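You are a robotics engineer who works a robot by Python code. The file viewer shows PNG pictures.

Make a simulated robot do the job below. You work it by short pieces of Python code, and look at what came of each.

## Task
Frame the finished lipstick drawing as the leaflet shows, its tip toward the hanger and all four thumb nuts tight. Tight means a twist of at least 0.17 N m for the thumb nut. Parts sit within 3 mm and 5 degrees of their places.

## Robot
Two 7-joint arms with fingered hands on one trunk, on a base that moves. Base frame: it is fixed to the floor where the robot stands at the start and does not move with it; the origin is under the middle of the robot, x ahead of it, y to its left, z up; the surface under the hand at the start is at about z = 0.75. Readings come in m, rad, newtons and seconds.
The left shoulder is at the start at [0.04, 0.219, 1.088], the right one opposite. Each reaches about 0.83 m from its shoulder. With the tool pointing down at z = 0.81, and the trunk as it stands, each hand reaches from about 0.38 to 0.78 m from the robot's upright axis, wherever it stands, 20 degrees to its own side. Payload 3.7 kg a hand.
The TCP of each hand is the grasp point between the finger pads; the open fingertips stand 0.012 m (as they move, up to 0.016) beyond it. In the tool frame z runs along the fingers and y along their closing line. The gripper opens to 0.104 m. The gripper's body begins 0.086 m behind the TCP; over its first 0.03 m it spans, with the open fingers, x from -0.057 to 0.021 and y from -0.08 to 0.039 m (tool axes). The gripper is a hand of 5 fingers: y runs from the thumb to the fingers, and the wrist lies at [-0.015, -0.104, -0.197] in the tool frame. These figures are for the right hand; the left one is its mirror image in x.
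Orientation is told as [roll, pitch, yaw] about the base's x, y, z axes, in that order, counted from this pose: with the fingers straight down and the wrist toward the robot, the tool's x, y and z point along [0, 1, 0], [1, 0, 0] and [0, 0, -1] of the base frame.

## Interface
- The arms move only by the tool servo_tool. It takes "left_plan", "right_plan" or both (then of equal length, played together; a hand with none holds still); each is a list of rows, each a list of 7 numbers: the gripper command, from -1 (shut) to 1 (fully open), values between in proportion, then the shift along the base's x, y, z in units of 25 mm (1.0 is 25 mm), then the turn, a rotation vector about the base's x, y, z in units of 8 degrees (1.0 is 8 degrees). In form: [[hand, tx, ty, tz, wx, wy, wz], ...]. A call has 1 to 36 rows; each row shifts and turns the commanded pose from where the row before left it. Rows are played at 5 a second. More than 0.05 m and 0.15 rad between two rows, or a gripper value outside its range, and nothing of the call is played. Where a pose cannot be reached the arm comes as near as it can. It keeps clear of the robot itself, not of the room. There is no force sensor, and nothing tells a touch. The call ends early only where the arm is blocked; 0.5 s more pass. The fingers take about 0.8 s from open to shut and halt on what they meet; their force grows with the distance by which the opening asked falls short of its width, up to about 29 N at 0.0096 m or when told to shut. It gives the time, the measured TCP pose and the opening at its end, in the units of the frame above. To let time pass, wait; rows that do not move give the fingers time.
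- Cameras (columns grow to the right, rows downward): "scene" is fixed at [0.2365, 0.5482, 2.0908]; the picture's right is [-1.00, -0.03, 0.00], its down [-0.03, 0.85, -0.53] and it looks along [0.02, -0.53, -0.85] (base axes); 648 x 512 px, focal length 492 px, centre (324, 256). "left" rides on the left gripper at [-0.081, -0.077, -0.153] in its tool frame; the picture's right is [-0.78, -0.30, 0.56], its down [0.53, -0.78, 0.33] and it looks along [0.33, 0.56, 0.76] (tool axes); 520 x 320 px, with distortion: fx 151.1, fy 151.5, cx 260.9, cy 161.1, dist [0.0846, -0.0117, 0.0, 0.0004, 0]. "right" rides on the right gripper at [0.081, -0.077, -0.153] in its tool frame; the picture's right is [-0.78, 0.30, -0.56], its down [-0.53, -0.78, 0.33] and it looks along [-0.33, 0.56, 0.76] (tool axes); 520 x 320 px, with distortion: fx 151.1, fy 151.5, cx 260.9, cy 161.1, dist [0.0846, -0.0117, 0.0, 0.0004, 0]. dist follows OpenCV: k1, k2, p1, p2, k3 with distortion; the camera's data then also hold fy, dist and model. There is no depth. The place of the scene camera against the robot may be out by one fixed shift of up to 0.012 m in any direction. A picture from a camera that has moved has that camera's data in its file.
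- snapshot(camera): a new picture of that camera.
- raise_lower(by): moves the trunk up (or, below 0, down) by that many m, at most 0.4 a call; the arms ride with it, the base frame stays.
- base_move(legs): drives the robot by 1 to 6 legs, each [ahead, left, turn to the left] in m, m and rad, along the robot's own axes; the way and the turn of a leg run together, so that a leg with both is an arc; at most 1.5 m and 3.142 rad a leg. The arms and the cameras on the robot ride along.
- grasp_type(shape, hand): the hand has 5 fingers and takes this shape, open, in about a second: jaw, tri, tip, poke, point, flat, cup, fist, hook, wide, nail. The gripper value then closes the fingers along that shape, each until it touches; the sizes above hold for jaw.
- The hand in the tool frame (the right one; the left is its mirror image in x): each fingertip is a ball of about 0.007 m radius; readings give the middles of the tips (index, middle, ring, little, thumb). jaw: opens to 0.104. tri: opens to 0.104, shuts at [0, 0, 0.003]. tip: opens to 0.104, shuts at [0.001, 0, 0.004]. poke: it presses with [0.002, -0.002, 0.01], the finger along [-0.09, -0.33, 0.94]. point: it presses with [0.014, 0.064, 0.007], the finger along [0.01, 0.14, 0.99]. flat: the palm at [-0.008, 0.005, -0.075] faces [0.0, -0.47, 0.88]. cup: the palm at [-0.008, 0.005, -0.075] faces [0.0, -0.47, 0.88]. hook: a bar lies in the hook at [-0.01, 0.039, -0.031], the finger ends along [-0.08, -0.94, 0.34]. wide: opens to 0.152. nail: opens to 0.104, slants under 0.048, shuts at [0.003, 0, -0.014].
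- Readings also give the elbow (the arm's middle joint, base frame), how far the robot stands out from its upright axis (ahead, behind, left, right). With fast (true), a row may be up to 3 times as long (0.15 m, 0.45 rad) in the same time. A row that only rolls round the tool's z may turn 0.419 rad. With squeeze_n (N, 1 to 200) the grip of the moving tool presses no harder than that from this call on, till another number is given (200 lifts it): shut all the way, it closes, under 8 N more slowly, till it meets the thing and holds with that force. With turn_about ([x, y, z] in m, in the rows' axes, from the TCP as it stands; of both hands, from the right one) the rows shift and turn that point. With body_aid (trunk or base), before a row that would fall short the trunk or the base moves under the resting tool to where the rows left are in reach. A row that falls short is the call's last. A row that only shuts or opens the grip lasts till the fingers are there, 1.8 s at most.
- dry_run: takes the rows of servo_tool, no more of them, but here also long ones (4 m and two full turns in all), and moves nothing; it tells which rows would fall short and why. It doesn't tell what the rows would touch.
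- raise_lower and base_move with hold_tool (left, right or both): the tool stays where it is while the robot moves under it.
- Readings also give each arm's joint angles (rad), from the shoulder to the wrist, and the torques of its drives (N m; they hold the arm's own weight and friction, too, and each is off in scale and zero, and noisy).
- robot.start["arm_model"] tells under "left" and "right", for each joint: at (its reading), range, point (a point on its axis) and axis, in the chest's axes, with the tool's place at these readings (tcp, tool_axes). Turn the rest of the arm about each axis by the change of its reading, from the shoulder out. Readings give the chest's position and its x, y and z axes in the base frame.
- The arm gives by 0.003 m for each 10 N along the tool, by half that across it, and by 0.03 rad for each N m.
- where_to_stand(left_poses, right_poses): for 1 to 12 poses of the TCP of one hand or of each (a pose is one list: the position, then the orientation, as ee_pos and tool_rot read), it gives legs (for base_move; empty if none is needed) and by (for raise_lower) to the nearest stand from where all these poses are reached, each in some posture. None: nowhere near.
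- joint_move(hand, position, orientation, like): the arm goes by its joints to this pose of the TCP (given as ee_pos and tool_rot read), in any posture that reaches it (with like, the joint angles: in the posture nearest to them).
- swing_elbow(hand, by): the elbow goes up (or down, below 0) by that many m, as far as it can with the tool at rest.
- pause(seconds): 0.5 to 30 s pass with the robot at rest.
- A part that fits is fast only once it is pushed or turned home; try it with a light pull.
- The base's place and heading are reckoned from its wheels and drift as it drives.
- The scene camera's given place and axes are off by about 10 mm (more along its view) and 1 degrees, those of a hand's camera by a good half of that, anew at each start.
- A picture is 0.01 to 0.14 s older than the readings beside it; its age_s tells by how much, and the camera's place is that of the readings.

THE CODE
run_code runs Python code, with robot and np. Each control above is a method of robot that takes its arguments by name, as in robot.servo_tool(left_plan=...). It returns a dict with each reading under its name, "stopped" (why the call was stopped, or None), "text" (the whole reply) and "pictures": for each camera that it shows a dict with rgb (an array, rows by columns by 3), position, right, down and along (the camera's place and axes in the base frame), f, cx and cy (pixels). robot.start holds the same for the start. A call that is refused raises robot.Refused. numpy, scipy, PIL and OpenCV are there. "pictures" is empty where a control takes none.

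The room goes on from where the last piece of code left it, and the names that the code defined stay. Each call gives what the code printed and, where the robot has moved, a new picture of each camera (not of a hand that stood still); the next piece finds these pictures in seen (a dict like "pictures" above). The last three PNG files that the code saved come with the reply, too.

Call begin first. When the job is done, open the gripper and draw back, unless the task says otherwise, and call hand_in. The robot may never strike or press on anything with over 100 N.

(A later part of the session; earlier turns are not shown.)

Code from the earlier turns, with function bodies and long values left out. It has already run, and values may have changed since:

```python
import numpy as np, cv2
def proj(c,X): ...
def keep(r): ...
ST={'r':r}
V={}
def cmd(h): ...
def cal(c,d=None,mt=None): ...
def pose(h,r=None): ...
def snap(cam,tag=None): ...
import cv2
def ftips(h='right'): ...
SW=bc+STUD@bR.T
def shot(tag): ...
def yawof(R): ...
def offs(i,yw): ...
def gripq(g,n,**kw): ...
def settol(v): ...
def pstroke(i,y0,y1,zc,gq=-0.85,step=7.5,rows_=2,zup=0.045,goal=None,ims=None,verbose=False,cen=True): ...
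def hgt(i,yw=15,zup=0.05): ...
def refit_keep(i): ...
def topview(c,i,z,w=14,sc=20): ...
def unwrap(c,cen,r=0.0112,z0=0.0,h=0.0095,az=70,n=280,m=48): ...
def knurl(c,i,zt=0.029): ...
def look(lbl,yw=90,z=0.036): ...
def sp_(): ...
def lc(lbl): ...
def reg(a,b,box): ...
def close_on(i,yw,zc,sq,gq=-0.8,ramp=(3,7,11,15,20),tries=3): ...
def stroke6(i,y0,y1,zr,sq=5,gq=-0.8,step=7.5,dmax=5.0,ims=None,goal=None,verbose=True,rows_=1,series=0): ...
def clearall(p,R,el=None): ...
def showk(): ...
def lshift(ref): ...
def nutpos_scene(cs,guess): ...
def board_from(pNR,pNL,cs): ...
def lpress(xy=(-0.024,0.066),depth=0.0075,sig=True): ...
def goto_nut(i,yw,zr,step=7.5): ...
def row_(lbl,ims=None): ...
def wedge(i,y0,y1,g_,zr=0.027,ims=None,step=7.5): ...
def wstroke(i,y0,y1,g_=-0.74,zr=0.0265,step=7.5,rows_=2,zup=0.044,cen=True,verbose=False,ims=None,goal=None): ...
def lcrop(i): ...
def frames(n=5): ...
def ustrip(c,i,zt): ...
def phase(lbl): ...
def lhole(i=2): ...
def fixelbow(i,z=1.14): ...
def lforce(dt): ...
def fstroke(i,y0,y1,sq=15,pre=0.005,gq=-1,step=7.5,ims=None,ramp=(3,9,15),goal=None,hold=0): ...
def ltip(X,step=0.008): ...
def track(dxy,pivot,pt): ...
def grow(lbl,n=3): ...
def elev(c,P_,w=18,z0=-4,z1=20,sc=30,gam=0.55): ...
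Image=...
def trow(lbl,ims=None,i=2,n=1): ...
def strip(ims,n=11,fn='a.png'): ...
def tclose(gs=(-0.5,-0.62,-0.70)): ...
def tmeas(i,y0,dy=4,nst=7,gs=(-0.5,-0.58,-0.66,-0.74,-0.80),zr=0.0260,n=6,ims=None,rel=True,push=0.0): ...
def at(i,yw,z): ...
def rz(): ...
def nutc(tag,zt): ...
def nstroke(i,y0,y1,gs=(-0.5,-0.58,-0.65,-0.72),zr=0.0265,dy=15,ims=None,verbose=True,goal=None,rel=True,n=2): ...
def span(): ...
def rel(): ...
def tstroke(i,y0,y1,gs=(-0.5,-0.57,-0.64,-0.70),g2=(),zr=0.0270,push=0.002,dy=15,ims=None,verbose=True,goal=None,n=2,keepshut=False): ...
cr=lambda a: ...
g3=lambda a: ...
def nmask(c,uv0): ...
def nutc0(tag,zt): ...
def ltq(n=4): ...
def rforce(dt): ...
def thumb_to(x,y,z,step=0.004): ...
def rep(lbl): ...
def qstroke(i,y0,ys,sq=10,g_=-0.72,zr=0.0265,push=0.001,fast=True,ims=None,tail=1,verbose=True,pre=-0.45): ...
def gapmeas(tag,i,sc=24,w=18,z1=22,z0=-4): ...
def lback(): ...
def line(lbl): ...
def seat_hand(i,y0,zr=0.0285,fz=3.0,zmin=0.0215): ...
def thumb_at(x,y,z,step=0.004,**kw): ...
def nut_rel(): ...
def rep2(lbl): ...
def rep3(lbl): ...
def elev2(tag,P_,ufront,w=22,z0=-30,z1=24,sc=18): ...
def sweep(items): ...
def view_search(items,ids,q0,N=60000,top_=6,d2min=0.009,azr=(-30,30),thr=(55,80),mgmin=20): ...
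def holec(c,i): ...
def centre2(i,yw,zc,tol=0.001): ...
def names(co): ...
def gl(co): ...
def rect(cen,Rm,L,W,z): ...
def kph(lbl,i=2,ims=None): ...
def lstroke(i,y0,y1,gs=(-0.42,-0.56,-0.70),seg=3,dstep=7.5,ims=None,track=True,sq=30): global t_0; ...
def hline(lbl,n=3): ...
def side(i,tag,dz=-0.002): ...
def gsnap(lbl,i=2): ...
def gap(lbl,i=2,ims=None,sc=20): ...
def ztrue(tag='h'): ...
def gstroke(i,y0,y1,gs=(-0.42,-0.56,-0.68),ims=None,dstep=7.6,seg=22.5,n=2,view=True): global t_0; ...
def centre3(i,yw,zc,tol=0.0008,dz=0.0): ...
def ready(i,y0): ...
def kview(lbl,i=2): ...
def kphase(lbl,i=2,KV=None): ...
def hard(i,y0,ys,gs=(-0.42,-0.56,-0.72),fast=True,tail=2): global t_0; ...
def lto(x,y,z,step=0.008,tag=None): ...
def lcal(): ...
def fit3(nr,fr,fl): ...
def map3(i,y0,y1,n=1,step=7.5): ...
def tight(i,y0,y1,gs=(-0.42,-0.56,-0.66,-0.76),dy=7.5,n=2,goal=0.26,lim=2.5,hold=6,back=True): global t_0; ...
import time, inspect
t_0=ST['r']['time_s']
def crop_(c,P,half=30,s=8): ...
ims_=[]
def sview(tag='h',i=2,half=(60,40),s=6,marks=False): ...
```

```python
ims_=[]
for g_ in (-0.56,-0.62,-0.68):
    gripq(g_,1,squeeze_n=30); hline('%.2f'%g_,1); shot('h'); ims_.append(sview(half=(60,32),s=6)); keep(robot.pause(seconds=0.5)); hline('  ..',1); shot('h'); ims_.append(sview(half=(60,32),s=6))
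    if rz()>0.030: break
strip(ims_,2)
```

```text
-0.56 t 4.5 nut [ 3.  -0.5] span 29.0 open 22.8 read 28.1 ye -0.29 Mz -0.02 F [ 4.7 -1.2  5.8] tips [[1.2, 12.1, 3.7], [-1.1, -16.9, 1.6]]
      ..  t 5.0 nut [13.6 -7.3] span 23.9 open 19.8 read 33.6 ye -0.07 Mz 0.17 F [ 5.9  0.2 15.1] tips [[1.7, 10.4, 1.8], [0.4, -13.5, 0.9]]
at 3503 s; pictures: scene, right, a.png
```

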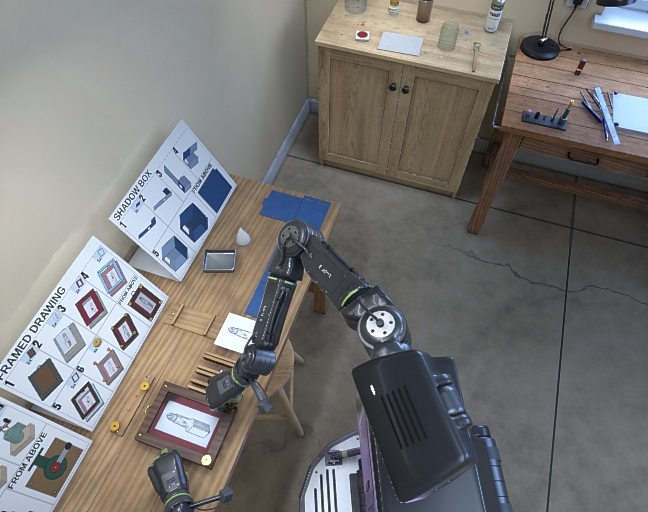

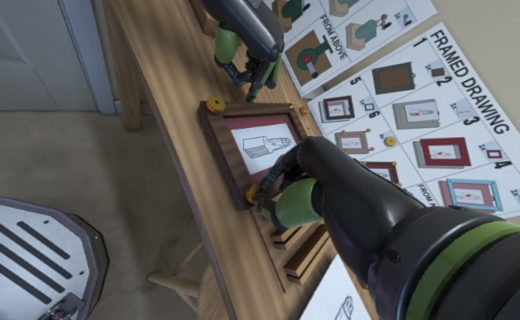

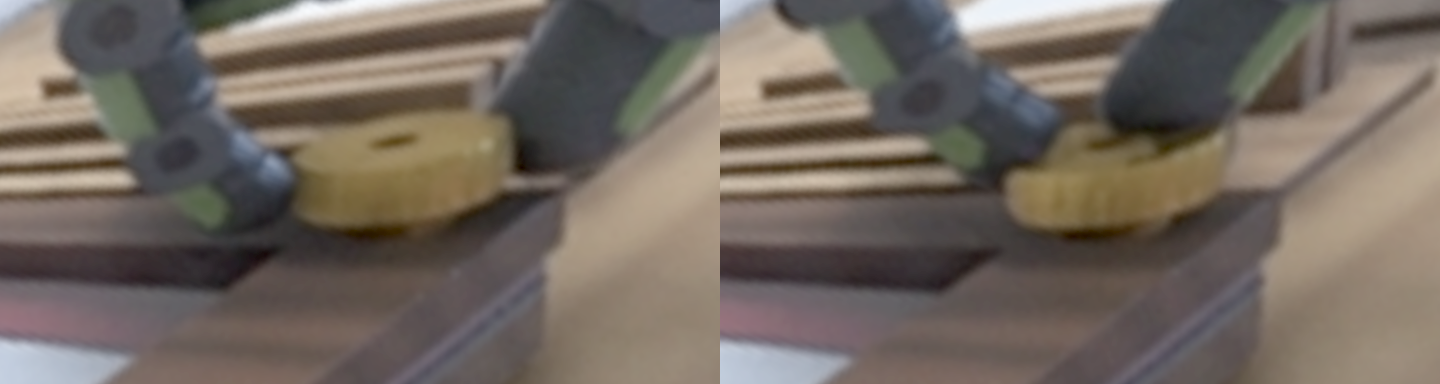

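```python
rel(); hline('open',1)
for k,v in V.items():
    try:
        t=np.array(v['tips'])
        if v.get('cam')=='right' or True: print(k,v.get('cam'),np.round(t[[0,4]]*1000,1).tolist() if t.ndim==2 else t, end=' | ')
    except Exception as e: pass
print(); print(ST['r']['text'])
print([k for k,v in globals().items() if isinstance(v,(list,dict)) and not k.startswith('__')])
```

```text
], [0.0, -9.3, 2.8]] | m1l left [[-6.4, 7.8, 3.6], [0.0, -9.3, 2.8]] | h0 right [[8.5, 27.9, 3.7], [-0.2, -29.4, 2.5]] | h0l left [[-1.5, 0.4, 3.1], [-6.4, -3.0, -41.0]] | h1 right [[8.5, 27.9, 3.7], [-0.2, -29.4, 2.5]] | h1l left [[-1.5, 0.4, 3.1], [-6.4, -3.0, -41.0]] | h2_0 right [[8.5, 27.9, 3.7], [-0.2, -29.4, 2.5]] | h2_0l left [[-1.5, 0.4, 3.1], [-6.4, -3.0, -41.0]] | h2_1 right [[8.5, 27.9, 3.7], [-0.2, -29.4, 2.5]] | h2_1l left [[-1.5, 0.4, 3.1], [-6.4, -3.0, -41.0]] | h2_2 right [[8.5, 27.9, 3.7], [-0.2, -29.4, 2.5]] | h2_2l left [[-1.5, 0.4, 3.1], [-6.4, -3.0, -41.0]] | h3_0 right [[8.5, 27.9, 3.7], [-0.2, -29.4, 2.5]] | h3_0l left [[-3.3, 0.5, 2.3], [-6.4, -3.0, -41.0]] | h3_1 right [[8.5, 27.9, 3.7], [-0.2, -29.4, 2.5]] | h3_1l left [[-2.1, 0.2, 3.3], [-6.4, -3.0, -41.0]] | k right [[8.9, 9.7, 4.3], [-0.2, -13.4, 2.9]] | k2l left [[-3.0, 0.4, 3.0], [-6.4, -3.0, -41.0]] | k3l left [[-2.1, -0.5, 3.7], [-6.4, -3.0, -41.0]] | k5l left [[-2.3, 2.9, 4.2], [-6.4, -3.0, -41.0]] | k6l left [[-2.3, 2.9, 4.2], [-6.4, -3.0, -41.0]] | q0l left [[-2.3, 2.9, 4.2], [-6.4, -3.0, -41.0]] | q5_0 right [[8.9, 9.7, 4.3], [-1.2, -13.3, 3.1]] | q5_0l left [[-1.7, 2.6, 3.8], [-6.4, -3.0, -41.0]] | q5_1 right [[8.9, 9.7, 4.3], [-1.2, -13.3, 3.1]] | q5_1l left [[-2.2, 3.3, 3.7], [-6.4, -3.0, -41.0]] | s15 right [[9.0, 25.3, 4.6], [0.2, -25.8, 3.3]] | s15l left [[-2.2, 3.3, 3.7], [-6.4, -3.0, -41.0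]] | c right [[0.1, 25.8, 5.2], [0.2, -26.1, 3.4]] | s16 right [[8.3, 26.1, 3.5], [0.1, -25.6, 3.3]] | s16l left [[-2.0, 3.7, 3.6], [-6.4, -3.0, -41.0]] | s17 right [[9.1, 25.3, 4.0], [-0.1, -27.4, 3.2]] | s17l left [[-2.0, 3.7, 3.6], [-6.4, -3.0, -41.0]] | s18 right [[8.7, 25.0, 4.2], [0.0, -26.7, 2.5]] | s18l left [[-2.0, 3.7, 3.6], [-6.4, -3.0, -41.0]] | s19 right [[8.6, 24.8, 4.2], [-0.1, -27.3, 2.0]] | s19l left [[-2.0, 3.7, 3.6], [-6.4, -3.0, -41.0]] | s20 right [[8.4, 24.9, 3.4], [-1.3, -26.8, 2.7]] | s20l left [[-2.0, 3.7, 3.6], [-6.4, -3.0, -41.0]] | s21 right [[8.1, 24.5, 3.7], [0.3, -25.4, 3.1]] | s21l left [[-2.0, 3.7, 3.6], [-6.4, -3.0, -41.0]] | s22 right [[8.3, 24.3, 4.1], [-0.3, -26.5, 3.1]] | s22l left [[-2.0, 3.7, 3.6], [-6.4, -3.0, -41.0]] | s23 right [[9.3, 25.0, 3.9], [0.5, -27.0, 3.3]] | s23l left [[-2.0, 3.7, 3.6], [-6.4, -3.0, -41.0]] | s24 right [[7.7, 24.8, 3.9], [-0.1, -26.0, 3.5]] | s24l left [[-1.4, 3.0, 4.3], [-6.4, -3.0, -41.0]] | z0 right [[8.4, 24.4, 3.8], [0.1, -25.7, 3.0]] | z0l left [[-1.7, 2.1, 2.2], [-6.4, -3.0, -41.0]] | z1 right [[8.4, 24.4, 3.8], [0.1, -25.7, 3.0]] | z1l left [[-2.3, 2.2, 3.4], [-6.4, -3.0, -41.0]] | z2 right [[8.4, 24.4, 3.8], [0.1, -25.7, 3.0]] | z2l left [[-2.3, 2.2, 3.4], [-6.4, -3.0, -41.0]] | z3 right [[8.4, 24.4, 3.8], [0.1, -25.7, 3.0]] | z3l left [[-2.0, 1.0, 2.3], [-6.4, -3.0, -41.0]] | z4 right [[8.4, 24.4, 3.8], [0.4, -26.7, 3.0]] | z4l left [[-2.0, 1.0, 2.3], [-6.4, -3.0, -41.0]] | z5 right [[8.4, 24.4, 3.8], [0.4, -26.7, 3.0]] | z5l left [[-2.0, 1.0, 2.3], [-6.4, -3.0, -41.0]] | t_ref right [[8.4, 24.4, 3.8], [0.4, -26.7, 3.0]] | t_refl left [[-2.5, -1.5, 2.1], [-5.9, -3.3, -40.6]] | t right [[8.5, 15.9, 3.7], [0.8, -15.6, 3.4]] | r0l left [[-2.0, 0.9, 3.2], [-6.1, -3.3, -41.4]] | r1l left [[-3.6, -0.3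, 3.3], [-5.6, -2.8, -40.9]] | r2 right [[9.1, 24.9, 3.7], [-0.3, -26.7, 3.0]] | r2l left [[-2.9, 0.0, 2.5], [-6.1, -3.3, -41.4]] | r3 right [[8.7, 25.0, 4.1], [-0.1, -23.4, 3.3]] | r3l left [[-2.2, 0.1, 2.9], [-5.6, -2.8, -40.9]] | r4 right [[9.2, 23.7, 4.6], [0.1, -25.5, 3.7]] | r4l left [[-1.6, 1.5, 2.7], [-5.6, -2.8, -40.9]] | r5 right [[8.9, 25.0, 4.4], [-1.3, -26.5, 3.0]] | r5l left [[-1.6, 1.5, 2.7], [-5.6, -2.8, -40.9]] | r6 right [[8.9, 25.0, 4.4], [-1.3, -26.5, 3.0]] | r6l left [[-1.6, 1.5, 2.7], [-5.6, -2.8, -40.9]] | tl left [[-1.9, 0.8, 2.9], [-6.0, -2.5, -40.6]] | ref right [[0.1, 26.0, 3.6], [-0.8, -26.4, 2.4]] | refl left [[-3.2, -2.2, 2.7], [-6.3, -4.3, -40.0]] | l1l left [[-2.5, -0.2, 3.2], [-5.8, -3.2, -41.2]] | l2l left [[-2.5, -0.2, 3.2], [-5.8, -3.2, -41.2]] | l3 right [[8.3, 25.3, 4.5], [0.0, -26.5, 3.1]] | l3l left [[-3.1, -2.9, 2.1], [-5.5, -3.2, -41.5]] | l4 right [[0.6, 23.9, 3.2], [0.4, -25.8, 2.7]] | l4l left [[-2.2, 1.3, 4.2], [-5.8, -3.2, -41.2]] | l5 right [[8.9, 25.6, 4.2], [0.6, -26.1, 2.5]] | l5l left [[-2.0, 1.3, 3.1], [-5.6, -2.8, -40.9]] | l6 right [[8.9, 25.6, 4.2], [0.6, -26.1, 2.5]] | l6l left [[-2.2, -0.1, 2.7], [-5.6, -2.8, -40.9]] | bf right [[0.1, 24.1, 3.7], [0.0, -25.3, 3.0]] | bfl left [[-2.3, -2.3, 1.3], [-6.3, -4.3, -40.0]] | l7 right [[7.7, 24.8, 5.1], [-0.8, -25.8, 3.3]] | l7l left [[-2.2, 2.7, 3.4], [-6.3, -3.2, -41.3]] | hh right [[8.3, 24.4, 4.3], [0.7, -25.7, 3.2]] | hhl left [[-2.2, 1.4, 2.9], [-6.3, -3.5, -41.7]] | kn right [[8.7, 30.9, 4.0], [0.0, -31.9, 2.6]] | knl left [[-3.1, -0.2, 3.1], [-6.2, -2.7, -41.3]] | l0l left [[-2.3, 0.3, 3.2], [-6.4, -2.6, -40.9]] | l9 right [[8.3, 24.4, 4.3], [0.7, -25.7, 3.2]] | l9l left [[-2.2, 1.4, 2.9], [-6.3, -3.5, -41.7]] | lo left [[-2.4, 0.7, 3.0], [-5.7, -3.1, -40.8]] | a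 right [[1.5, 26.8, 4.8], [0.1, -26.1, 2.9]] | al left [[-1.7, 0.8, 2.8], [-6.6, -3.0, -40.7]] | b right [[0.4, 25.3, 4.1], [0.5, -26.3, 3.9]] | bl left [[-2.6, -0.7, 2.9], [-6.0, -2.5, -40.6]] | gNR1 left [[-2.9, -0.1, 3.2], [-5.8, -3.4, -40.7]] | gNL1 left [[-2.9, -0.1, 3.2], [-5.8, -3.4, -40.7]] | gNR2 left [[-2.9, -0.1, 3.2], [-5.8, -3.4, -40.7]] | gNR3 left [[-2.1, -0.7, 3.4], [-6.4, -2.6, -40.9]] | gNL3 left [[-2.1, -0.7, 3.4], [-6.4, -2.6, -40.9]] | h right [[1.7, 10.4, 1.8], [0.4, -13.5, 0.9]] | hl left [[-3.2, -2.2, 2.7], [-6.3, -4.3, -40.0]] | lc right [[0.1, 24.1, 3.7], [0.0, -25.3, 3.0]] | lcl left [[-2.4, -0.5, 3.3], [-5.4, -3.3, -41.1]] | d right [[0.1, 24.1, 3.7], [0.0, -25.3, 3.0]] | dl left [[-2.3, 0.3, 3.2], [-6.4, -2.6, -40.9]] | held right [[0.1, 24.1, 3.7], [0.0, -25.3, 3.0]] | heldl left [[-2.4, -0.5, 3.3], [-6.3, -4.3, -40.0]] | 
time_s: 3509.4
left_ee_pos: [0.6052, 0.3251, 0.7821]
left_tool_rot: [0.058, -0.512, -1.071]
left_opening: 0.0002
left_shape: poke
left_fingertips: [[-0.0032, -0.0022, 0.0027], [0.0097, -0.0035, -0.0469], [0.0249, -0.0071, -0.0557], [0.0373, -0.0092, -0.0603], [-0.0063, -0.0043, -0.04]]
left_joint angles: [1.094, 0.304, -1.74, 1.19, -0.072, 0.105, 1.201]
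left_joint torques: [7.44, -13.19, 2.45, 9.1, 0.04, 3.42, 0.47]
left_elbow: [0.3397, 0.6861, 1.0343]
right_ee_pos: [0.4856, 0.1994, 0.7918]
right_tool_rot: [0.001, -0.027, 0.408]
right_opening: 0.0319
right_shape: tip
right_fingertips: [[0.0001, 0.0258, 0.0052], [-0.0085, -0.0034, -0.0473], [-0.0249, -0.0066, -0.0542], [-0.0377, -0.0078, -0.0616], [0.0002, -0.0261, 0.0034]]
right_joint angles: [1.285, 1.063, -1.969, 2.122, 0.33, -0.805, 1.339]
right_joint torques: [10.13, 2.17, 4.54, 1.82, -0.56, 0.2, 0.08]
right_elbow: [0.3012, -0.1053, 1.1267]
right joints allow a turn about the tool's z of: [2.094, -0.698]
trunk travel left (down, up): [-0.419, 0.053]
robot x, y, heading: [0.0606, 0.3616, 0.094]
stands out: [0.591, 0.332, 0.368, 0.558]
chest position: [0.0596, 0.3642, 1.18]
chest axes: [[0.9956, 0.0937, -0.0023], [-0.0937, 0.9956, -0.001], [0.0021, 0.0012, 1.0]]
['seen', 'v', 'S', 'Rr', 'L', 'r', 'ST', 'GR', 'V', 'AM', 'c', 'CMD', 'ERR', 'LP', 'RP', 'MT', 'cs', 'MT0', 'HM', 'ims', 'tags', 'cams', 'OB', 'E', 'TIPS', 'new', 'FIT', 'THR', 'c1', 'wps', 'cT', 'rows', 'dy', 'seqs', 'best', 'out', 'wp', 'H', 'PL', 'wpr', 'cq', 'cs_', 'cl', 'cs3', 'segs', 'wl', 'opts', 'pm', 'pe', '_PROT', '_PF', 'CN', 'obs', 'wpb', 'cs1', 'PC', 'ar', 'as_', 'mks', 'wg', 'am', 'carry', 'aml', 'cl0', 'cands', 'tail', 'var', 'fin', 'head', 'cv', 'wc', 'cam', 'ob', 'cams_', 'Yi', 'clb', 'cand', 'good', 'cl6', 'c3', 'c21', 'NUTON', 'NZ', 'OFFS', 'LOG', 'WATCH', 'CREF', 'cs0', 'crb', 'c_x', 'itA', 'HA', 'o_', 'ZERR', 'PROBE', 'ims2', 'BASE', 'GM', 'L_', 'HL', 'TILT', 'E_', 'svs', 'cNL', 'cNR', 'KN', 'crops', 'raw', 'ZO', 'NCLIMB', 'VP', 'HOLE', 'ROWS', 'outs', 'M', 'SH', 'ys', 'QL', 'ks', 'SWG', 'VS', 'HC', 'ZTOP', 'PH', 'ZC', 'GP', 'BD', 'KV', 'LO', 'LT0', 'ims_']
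at 3509 s; pictures: scene, right
```

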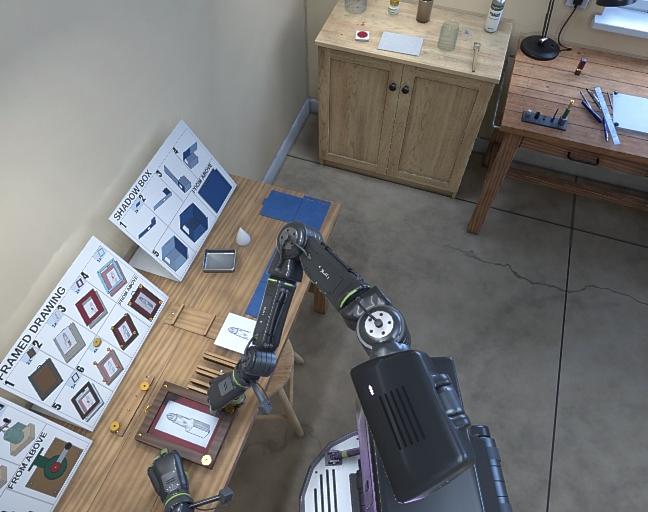

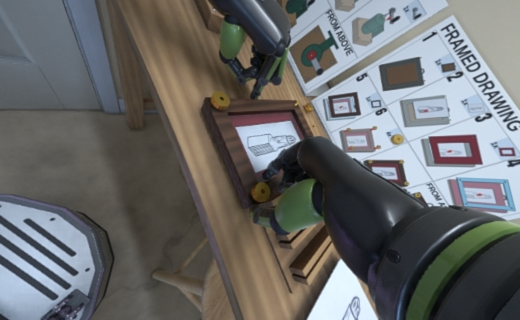

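```python
def ramp(i,y0,Fs,g=-0.75,pics=True,wait=1,lim=3.0):
    global t_0
    n0=ready(i,y0); t_0=ST['r']['time_s']; z0=rz(); hline('open',1); ims=[]; gripq(-0.42,1,squeeze_n=Fs[0]); ok=True
    for F_ in Fs:
        gripq(g,1,squeeze_n=F_)
        for k in range(wait+1):
            if k: keep(robot.pause(seconds=0.5))
            n1,_=hline('%dN'%F_,1)
            if np.hypot(*(n1-n0))>lim or rz()>z0+0.003: ok=False; break
        if pics: shot('h'); ims.append(sview(i=i,half=(60,32),s=6))
        if not ok: break
    if pics: strip(ims,2)
    return ok
ok=ramp(2,45,(3,6,9,12,15,18)); print(ok)
if not ok: rel()
```

```text
open  t 0.0 nut [ 1.5 -0.1] span 51.9 open 31.9 read 26.0 ye -0.01 Mz -0.01 F [-0.3 -0.7 -2. ] tips [[0.1, 25.8, 5.2], [0.2, -26.1, 3.4]]
    3N    t 2.0 nut [ 6.9 -2. ] span 29.2 open 12.5 read 30.6 ye -0.13 Mz -0.05 F [ 4.1 -0.1  7.3] tips [[0.7, 14.0, 3.2], [-2.1, -15.2, 2.7]]
False
at 3515 s; pictures: scene, a.png
```

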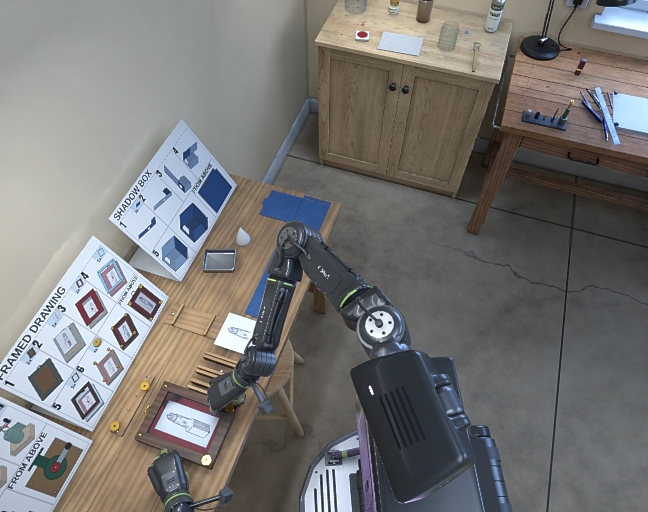

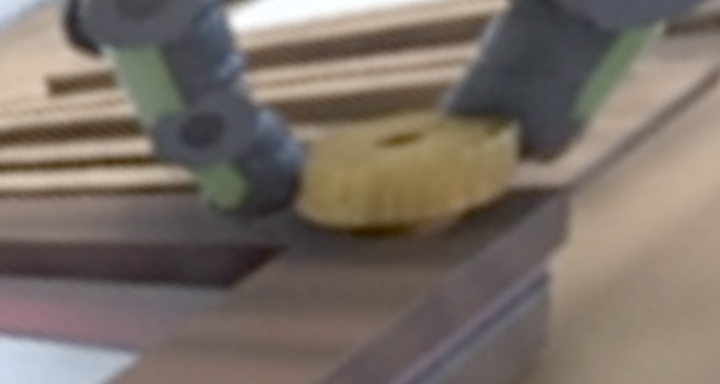

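```python
n0=ready(2,45); gripq(-0.47,1,squeeze_n=3); keep(robot.pause(seconds=0.5)); hline('x',1); snap('right','c'); c=cal('c'); p,R=c['tool']
uv=np.ravel(proj(c,p))[:2]; s=14; half=32; M=np.array([[s,0,-(uv[0]-half)*s],[0,s,-(uv[1]-half)*s]],float)
im=cv2.warpAffine(np.asarray(c['rgb']),M,(2*half*s,2*half*s),flags=cv2.INTER_CUBIC); im=(255*(im/255.)**0.5).astype(np.uint8); im2=im.copy()
P_=lambda q: M@np.r_[np.ravel(proj(c,p+R@np.array(q)))[:2],1]
for k in (0,4):
    q=ftips()[k]; w=P_(q); w2=P_(q+[0.005,0.005,0]); cv2.circle(im2,tuple(int(x) for x in w),int(np.linalg.norm(w2-w)),(255,0,0),1); cv2.circle(im2,tuple(int(x) for x in w),3,(255,0,0),-1)
for z in (0.0,0.0093):
    cv2.polylines(im2,[np.int32([P_([0.0112*np.cos(t),0.0112*np.sin(t),z]) for t in np.linspace(0,2*np.pi,40)])],True,(0,255,255),1)
cv2.circle(im2,tuple(int(x) for x in P_([0,0,0])),3,(0,255,255),-1); cv2.line(im2,tuple(int(x) for x in P_([0,0,0])),tuple(int(x) for x in P_([0.005,0,0])),(0,255,0),1)
Image.fromarray(np.hstack([im,im2])).save('/tmp/a.png')
```

```text
    x     t 9.7 nut [1.6 0.3] span 42.2 open 29.1 read 27.2 ye -0.18 Mz 0.02 F [ 0.  -0.2 -0.7] tips [[-0.3, 21.0, 4.0], [-0.2, -21.2, 2.4]]
at 3521 s; pictures: scene, right, a.png
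```

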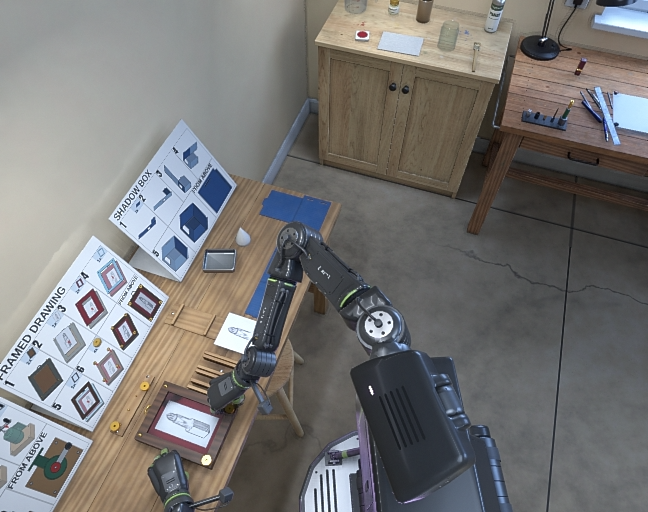

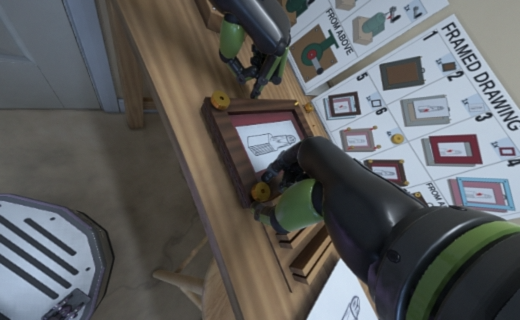

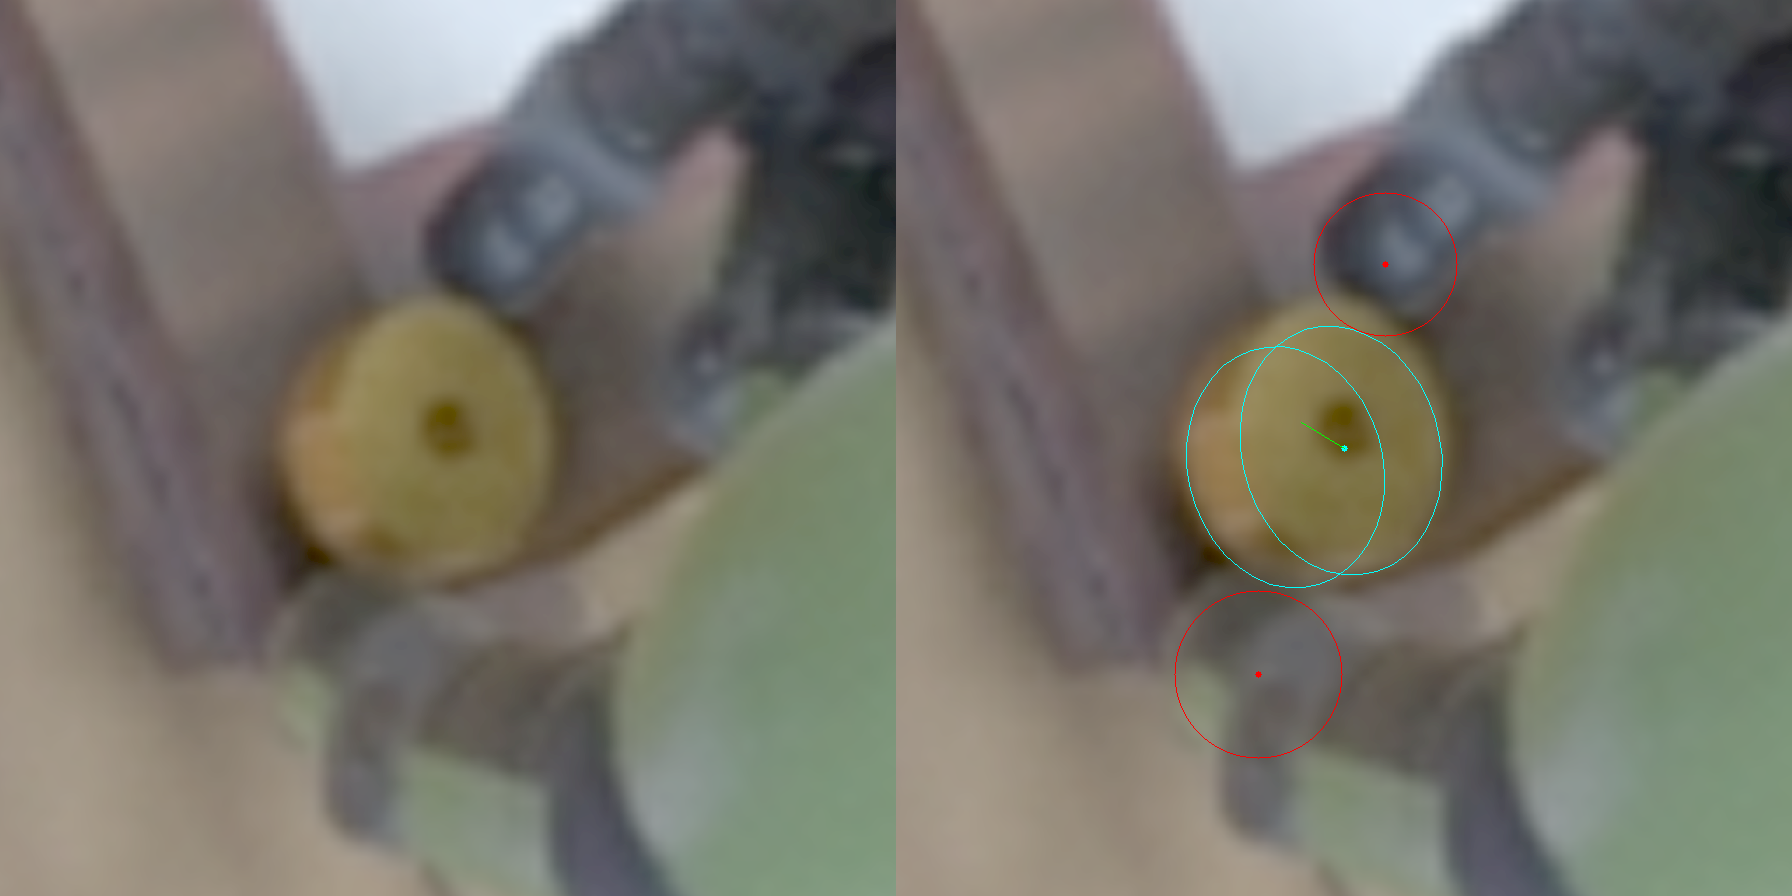

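```python
acc=[]
for k in range(4):
    shot('h'); acc.append(np.asarray(V['hl']['rgb']).astype(float))
V['hl']['rgb']=np.mean(acc,0).astype(np.uint8)
cl_=cal('hl'); p,R=cal('h')['tool']
uv=np.ravel(proj(cl_,p))[:2]; s=14; hw,hh=60,45; ML=np.array([[s,0,-(uv[0]-hw)*s],[0,s,-(uv[1]-hh)*s]],float)
im=cv2.warpAffine(np.asarray(cl_['rgb']),ML,(2*hw*s,2*hh*s),flags=cv2.INTER_CUBIC); im=(255*(im/255.)**0.5).astype(np.uint8)
def ovl(im,sh=(0,0),nc=(0,0,0),r=0.012,h=0.0095):
    im2=im.copy(); P_=lambda q: ML@np.r_[np.ravel(proj(cl_,p+R@np.array(q)))[:2],1]+sh
    d=R.T@(cl_['position']-p); d/=np.linalg.norm(d); a=np.cross(d,[0,0,1]); a/=np.linalg.norm(a); b=np.cross(d,a)
    for k in (0,4):
        q=ftips()[k]; cv2.polylines(im2,[np.int32([P_(q+0.007*(np.cos(t)*a+np.sin(t)*b)) for t in np.linspace(0,2*np.pi,40)])],True,(255,0,0),1)
    for z in (0.0,h):
        cv2.polylines(im2,[np.int32([P_(np.array(nc)+[r*np.cos(t),r*np.sin(t),z]) for t in np.linspace(0,2*np.pi,40)])],True,(0,255,255),1)
    cv2.circle(im2,tuple(int(x) for x in P_(nc)),3,(0,255,255),-1)
    return im2
Image.fromarray(ovl(im)).save('/tmp/a.png'); print(R.T@(cl_['position']-p), ftips()[[0,4]])
```

```text
[ 0.1933  0.0567 -0.0736] [[-0.0003  0.021   0.004 ]
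 [-0.0002 -0.0212  0.0024]]
at 3521 s; pictures: a.png
```

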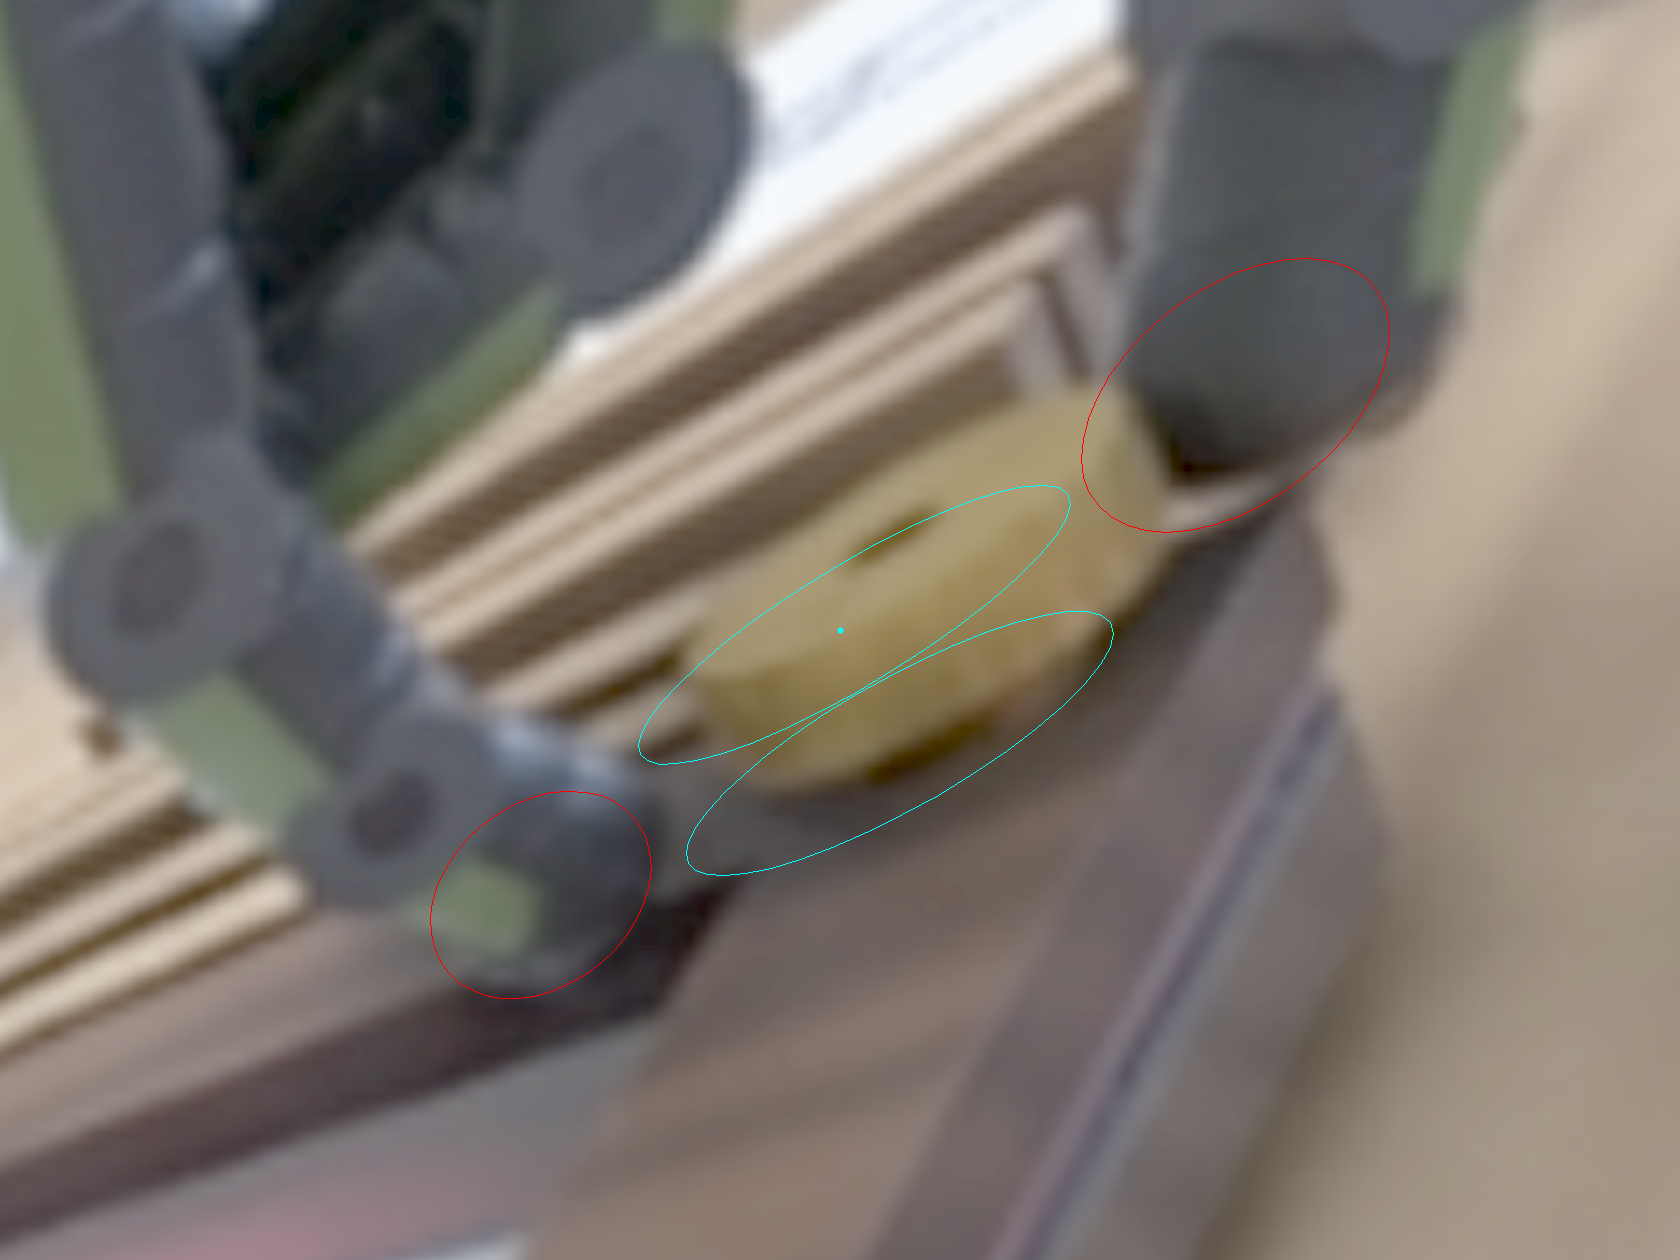

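```python
def vview(c,P,half=(36,22),s=20,upv=(0,0,1),gam=0.5):
    d=np.array(P)-c['position']; d/=np.linalg.norm(d); a=np.cross(d,upv); a/=np.linalg.norm(a); b=np.cross(d,a)
    xs=(np.arange(2*half[0]*s)/s-half[0])/1000; ys=(np.arange(2*half[1]*s)/s-half[1])/1000; k=8
    X,Y=np.meshgrid(np.linspace(xs[0],xs[-1],len(xs)//k+1),np.linspace(ys[0],ys[-1],len(ys)//k+1)); Q=np.array(P)+X[...,None]*a+Y[...,None]*b
    uv=proj(c,Q.reshape(-1,3)).reshape(X.shape+(2,)).astype(np.float32)
    gx,gy=np.meshgrid(np.linspace(0,X.shape[1]-1,len(xs)).astype(np.float32),np.linspace(0,X.shape[0]-1,len(ys)).astype(np.float32))
    from scipy.ndimage import map_coordinates
    mp=[map_coordinates(uv[...,j],[gy,gx],order=1).astype(np.float32) for j in (0,1)]
    im=cv2.remap(np.asarray(c['rgb']),mp[0],mp[1],cv2.INTER_CUBIC); im=(255*(im/255.)**gam).astype(np.uint8)
    def f(q):
        r=np.array(q)-c['position']; r=r*((np.array(P)-c['position'])@d)/(r@d); r=r+c['position']-np.array(P); return np.array([(r@a*1000+half[0])*s,(r@b*1000+half[1])*s])
    return im,f
im,f=vview(cl_,p,half=(40,26),s=20)
def mark(im,f,p,R,nc=(0,0,0),r=0.012,h=0.0095,s=20,sh=(0,0)):
    im2=im.copy(); P_=lambda q: f(p+R@np.array(q))+sh
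    for k in (0,4): w=P_(ftips()[k]); cv2.circle(im2,tuple(int(x) for x in w),7*s,(255,0,0),1); cv2.circle(im2,tuple(int(x) for x in w),3,(255,0,0),-1); print(k,w)
    for z in (0.0,h): cv2.polylines(im2,[np.int32([P_(np.array(nc)+[r*np.cos(t),r*np.sin(t),z]) for t in np.linspace(0,2*np.pi,40)])],True,(0,255,255),1)
    cv2.circle(im2,tuple(int(x) for x in P_(nc)),3,(0,255,255),-1); print('nut',P_(nc)); return im2
Image.fromarray(mark(im,f,p,R)).save('/tmp/a.png')
```

```text
0 [385.509  627.4454]
4 [1193.4587  530.7262]
nut [800. 520.]
at 3521 s; pictures: a.png
```

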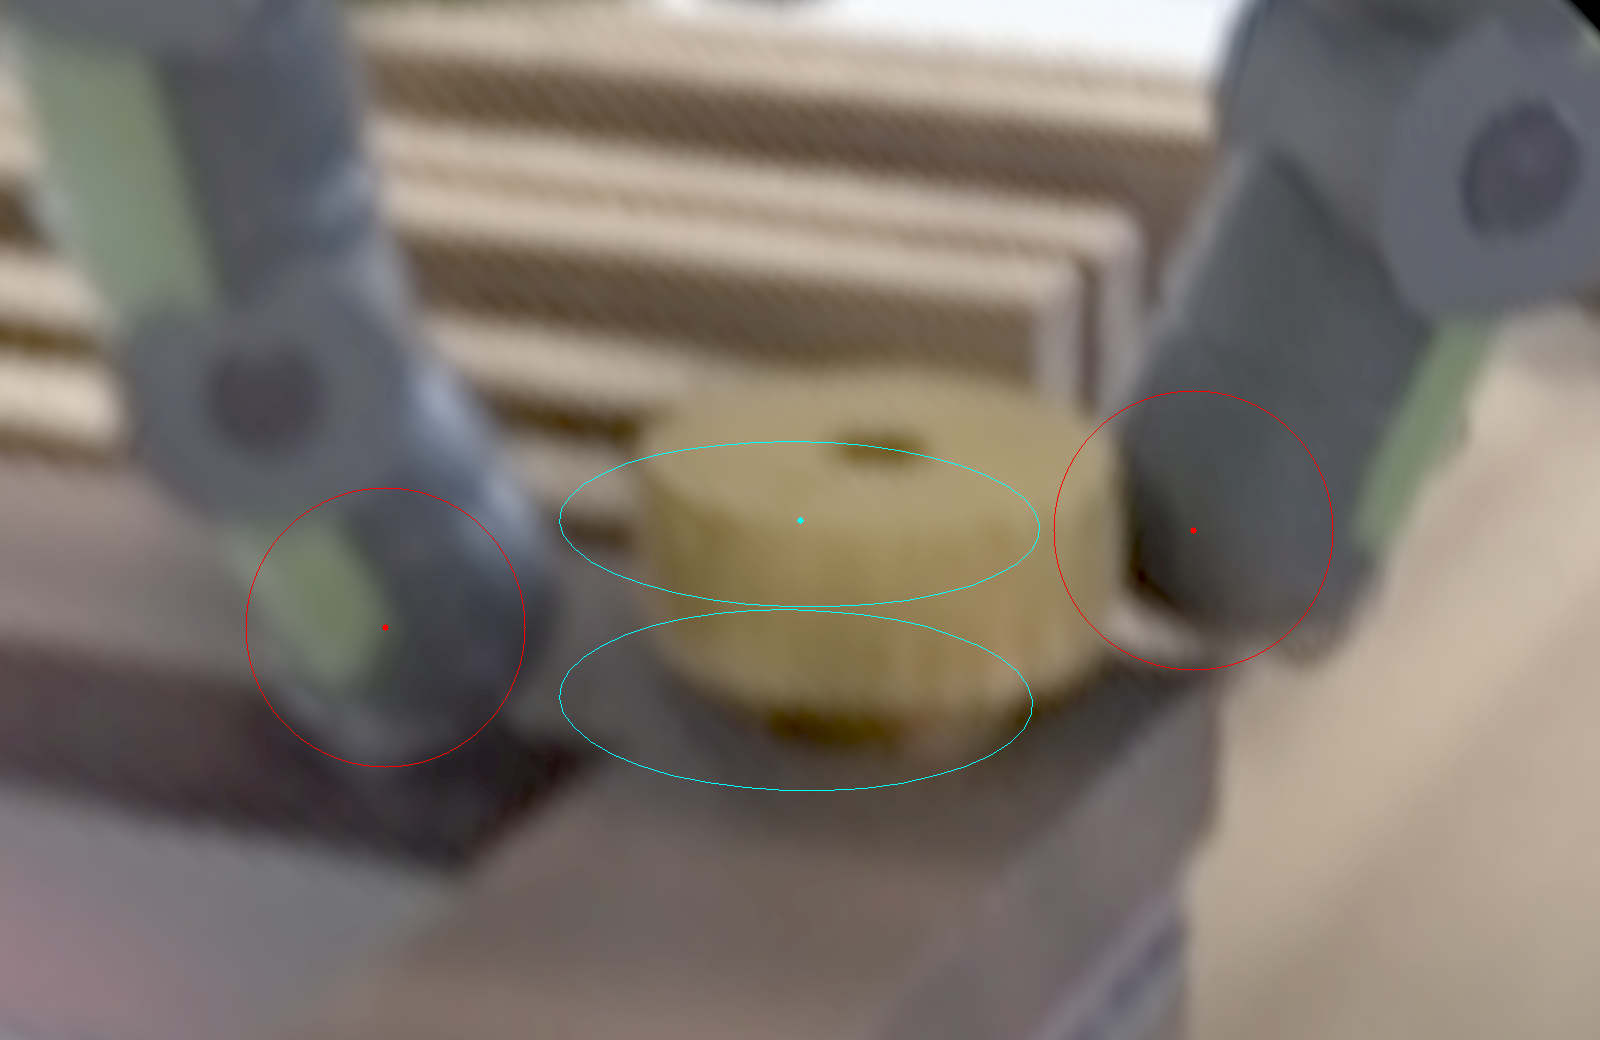

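```python
def two(i=2,s=9,half=(32,20)):
    shot('h'); P=SW[i]+np.r_[offs(i,yawof(cmd('right')[1]))*0,0.024]; a,_=vview(cal('hl'),P+[0,-0.003,0.002],half=half,s=s); c=cal('h'); p,R=c['tool']
    b,_=vview(c,p+R@[0,0,0.003],half=half,s=s,upv=R@np.array([-1.,0,0])); return np.vstack([a,b])
ims_=[two()]; z0=rz()
for g_ in (-0.53,-0.59,-0.65,-0.71,-0.77):
    gripq(g_,1,squeeze_n=3); hline('%.2f'%g_,1); keep(robot.pause(seconds=0.5)); hline(' ..',1); ims_.append(two())
    if rz()>z0+0.004: break
strip(ims_,3); rel()
```

```text
-0.53 t 10.6 nut [2.  0.1] span 38.5 open 26.3 read 27.6 ye -0.18 Mz 0.03 F [1.  1.9 2.6] tips [[-0.3, 19.2, 3.9], [-0.3, -19.3, 2.5]]
     ..   t 11.1 nut [ 1.5 -0.2] span 39.9 open 26.3 read 27.2 ye -0.18 Mz -0.03 F [-0.   0.3  0.4] tips [[-0.3, 19.2, 3.9], [0.5, -20.7, 2.6]]
    -0.59 t 12.2 nut [2.2 0.5] span 36.5 open 26.3 read 27.3 ye -0.18 Mz -0.04 F [0.5 0.9 1.9] tips [[1.0, 17.5, 3.5], [-0.4, -19.0, 2.0]]
     ..   t 12.7 nut [2.  0.2] span 35.0 open 26.3 read 27.2 ye -0.18 Mz -0.13 F [-0.   1.4  2.9] tips [[1.2, 16.0, 3.1], [-0.4, -19.0, 2.0]]
    -0.65 t 13.1 nut [2.4 0.1] span 35.0 open 26.3 read 27.3 ye -0.18 Mz -0.11 F [-0.1  0.8  1.2] tips [[1.2, 16.0, 3.1], [-0.4, -19.0, 2.0]]
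     ..   t 13.7 nut [ 2.4 -0.1] span 35.0 open 26.3 read 27.2 ye -0.18 Mz 0.04 F [0.3 2.  2.4] tips [[1.2, 16.0, 3.1], [-0.4, -19.0, 2.0]]
    -0.71 t 14.1 nut [2.5 0. ] span 35.0 open 26.2 read 27.2 ye -0.18 Mz 0.05 F [0.5 1.8 2.4] tips [[1.2, 16.0, 3.1], [-0.4, -19.0, 2.0]]
     ..   t 14.6 nut [ 2.5 -0.1] span 35.0 open 26.2 read 27.2 ye -0.18 Mz 0.03 F [0.8 1.7 3.2] tips [[1.2, 16.0, 3.1], [-0.4, -19.0, 2.0]]
    -0.77 t 14.9 nut [2.4 0.1] span 35.0 open 26.2 read 27.2 ye -0.18 Mz 0.06 F [0.5 1.7 1.5] tips [[1.2, 16.0, 3.1], [-0.4, -19.0, 2.0]]
     ..   t 15.4 nut [2.5 0.2] span 35.0 open 26.2 read 27.2 ye -0.18 Mz 0.06 F [0.3 1.9 2.2] tips [[1.2, 16.0, 3.1], [-0.4, -19.0, 2.0]]
at 3528 s; pictures: scene, right, a.png
```

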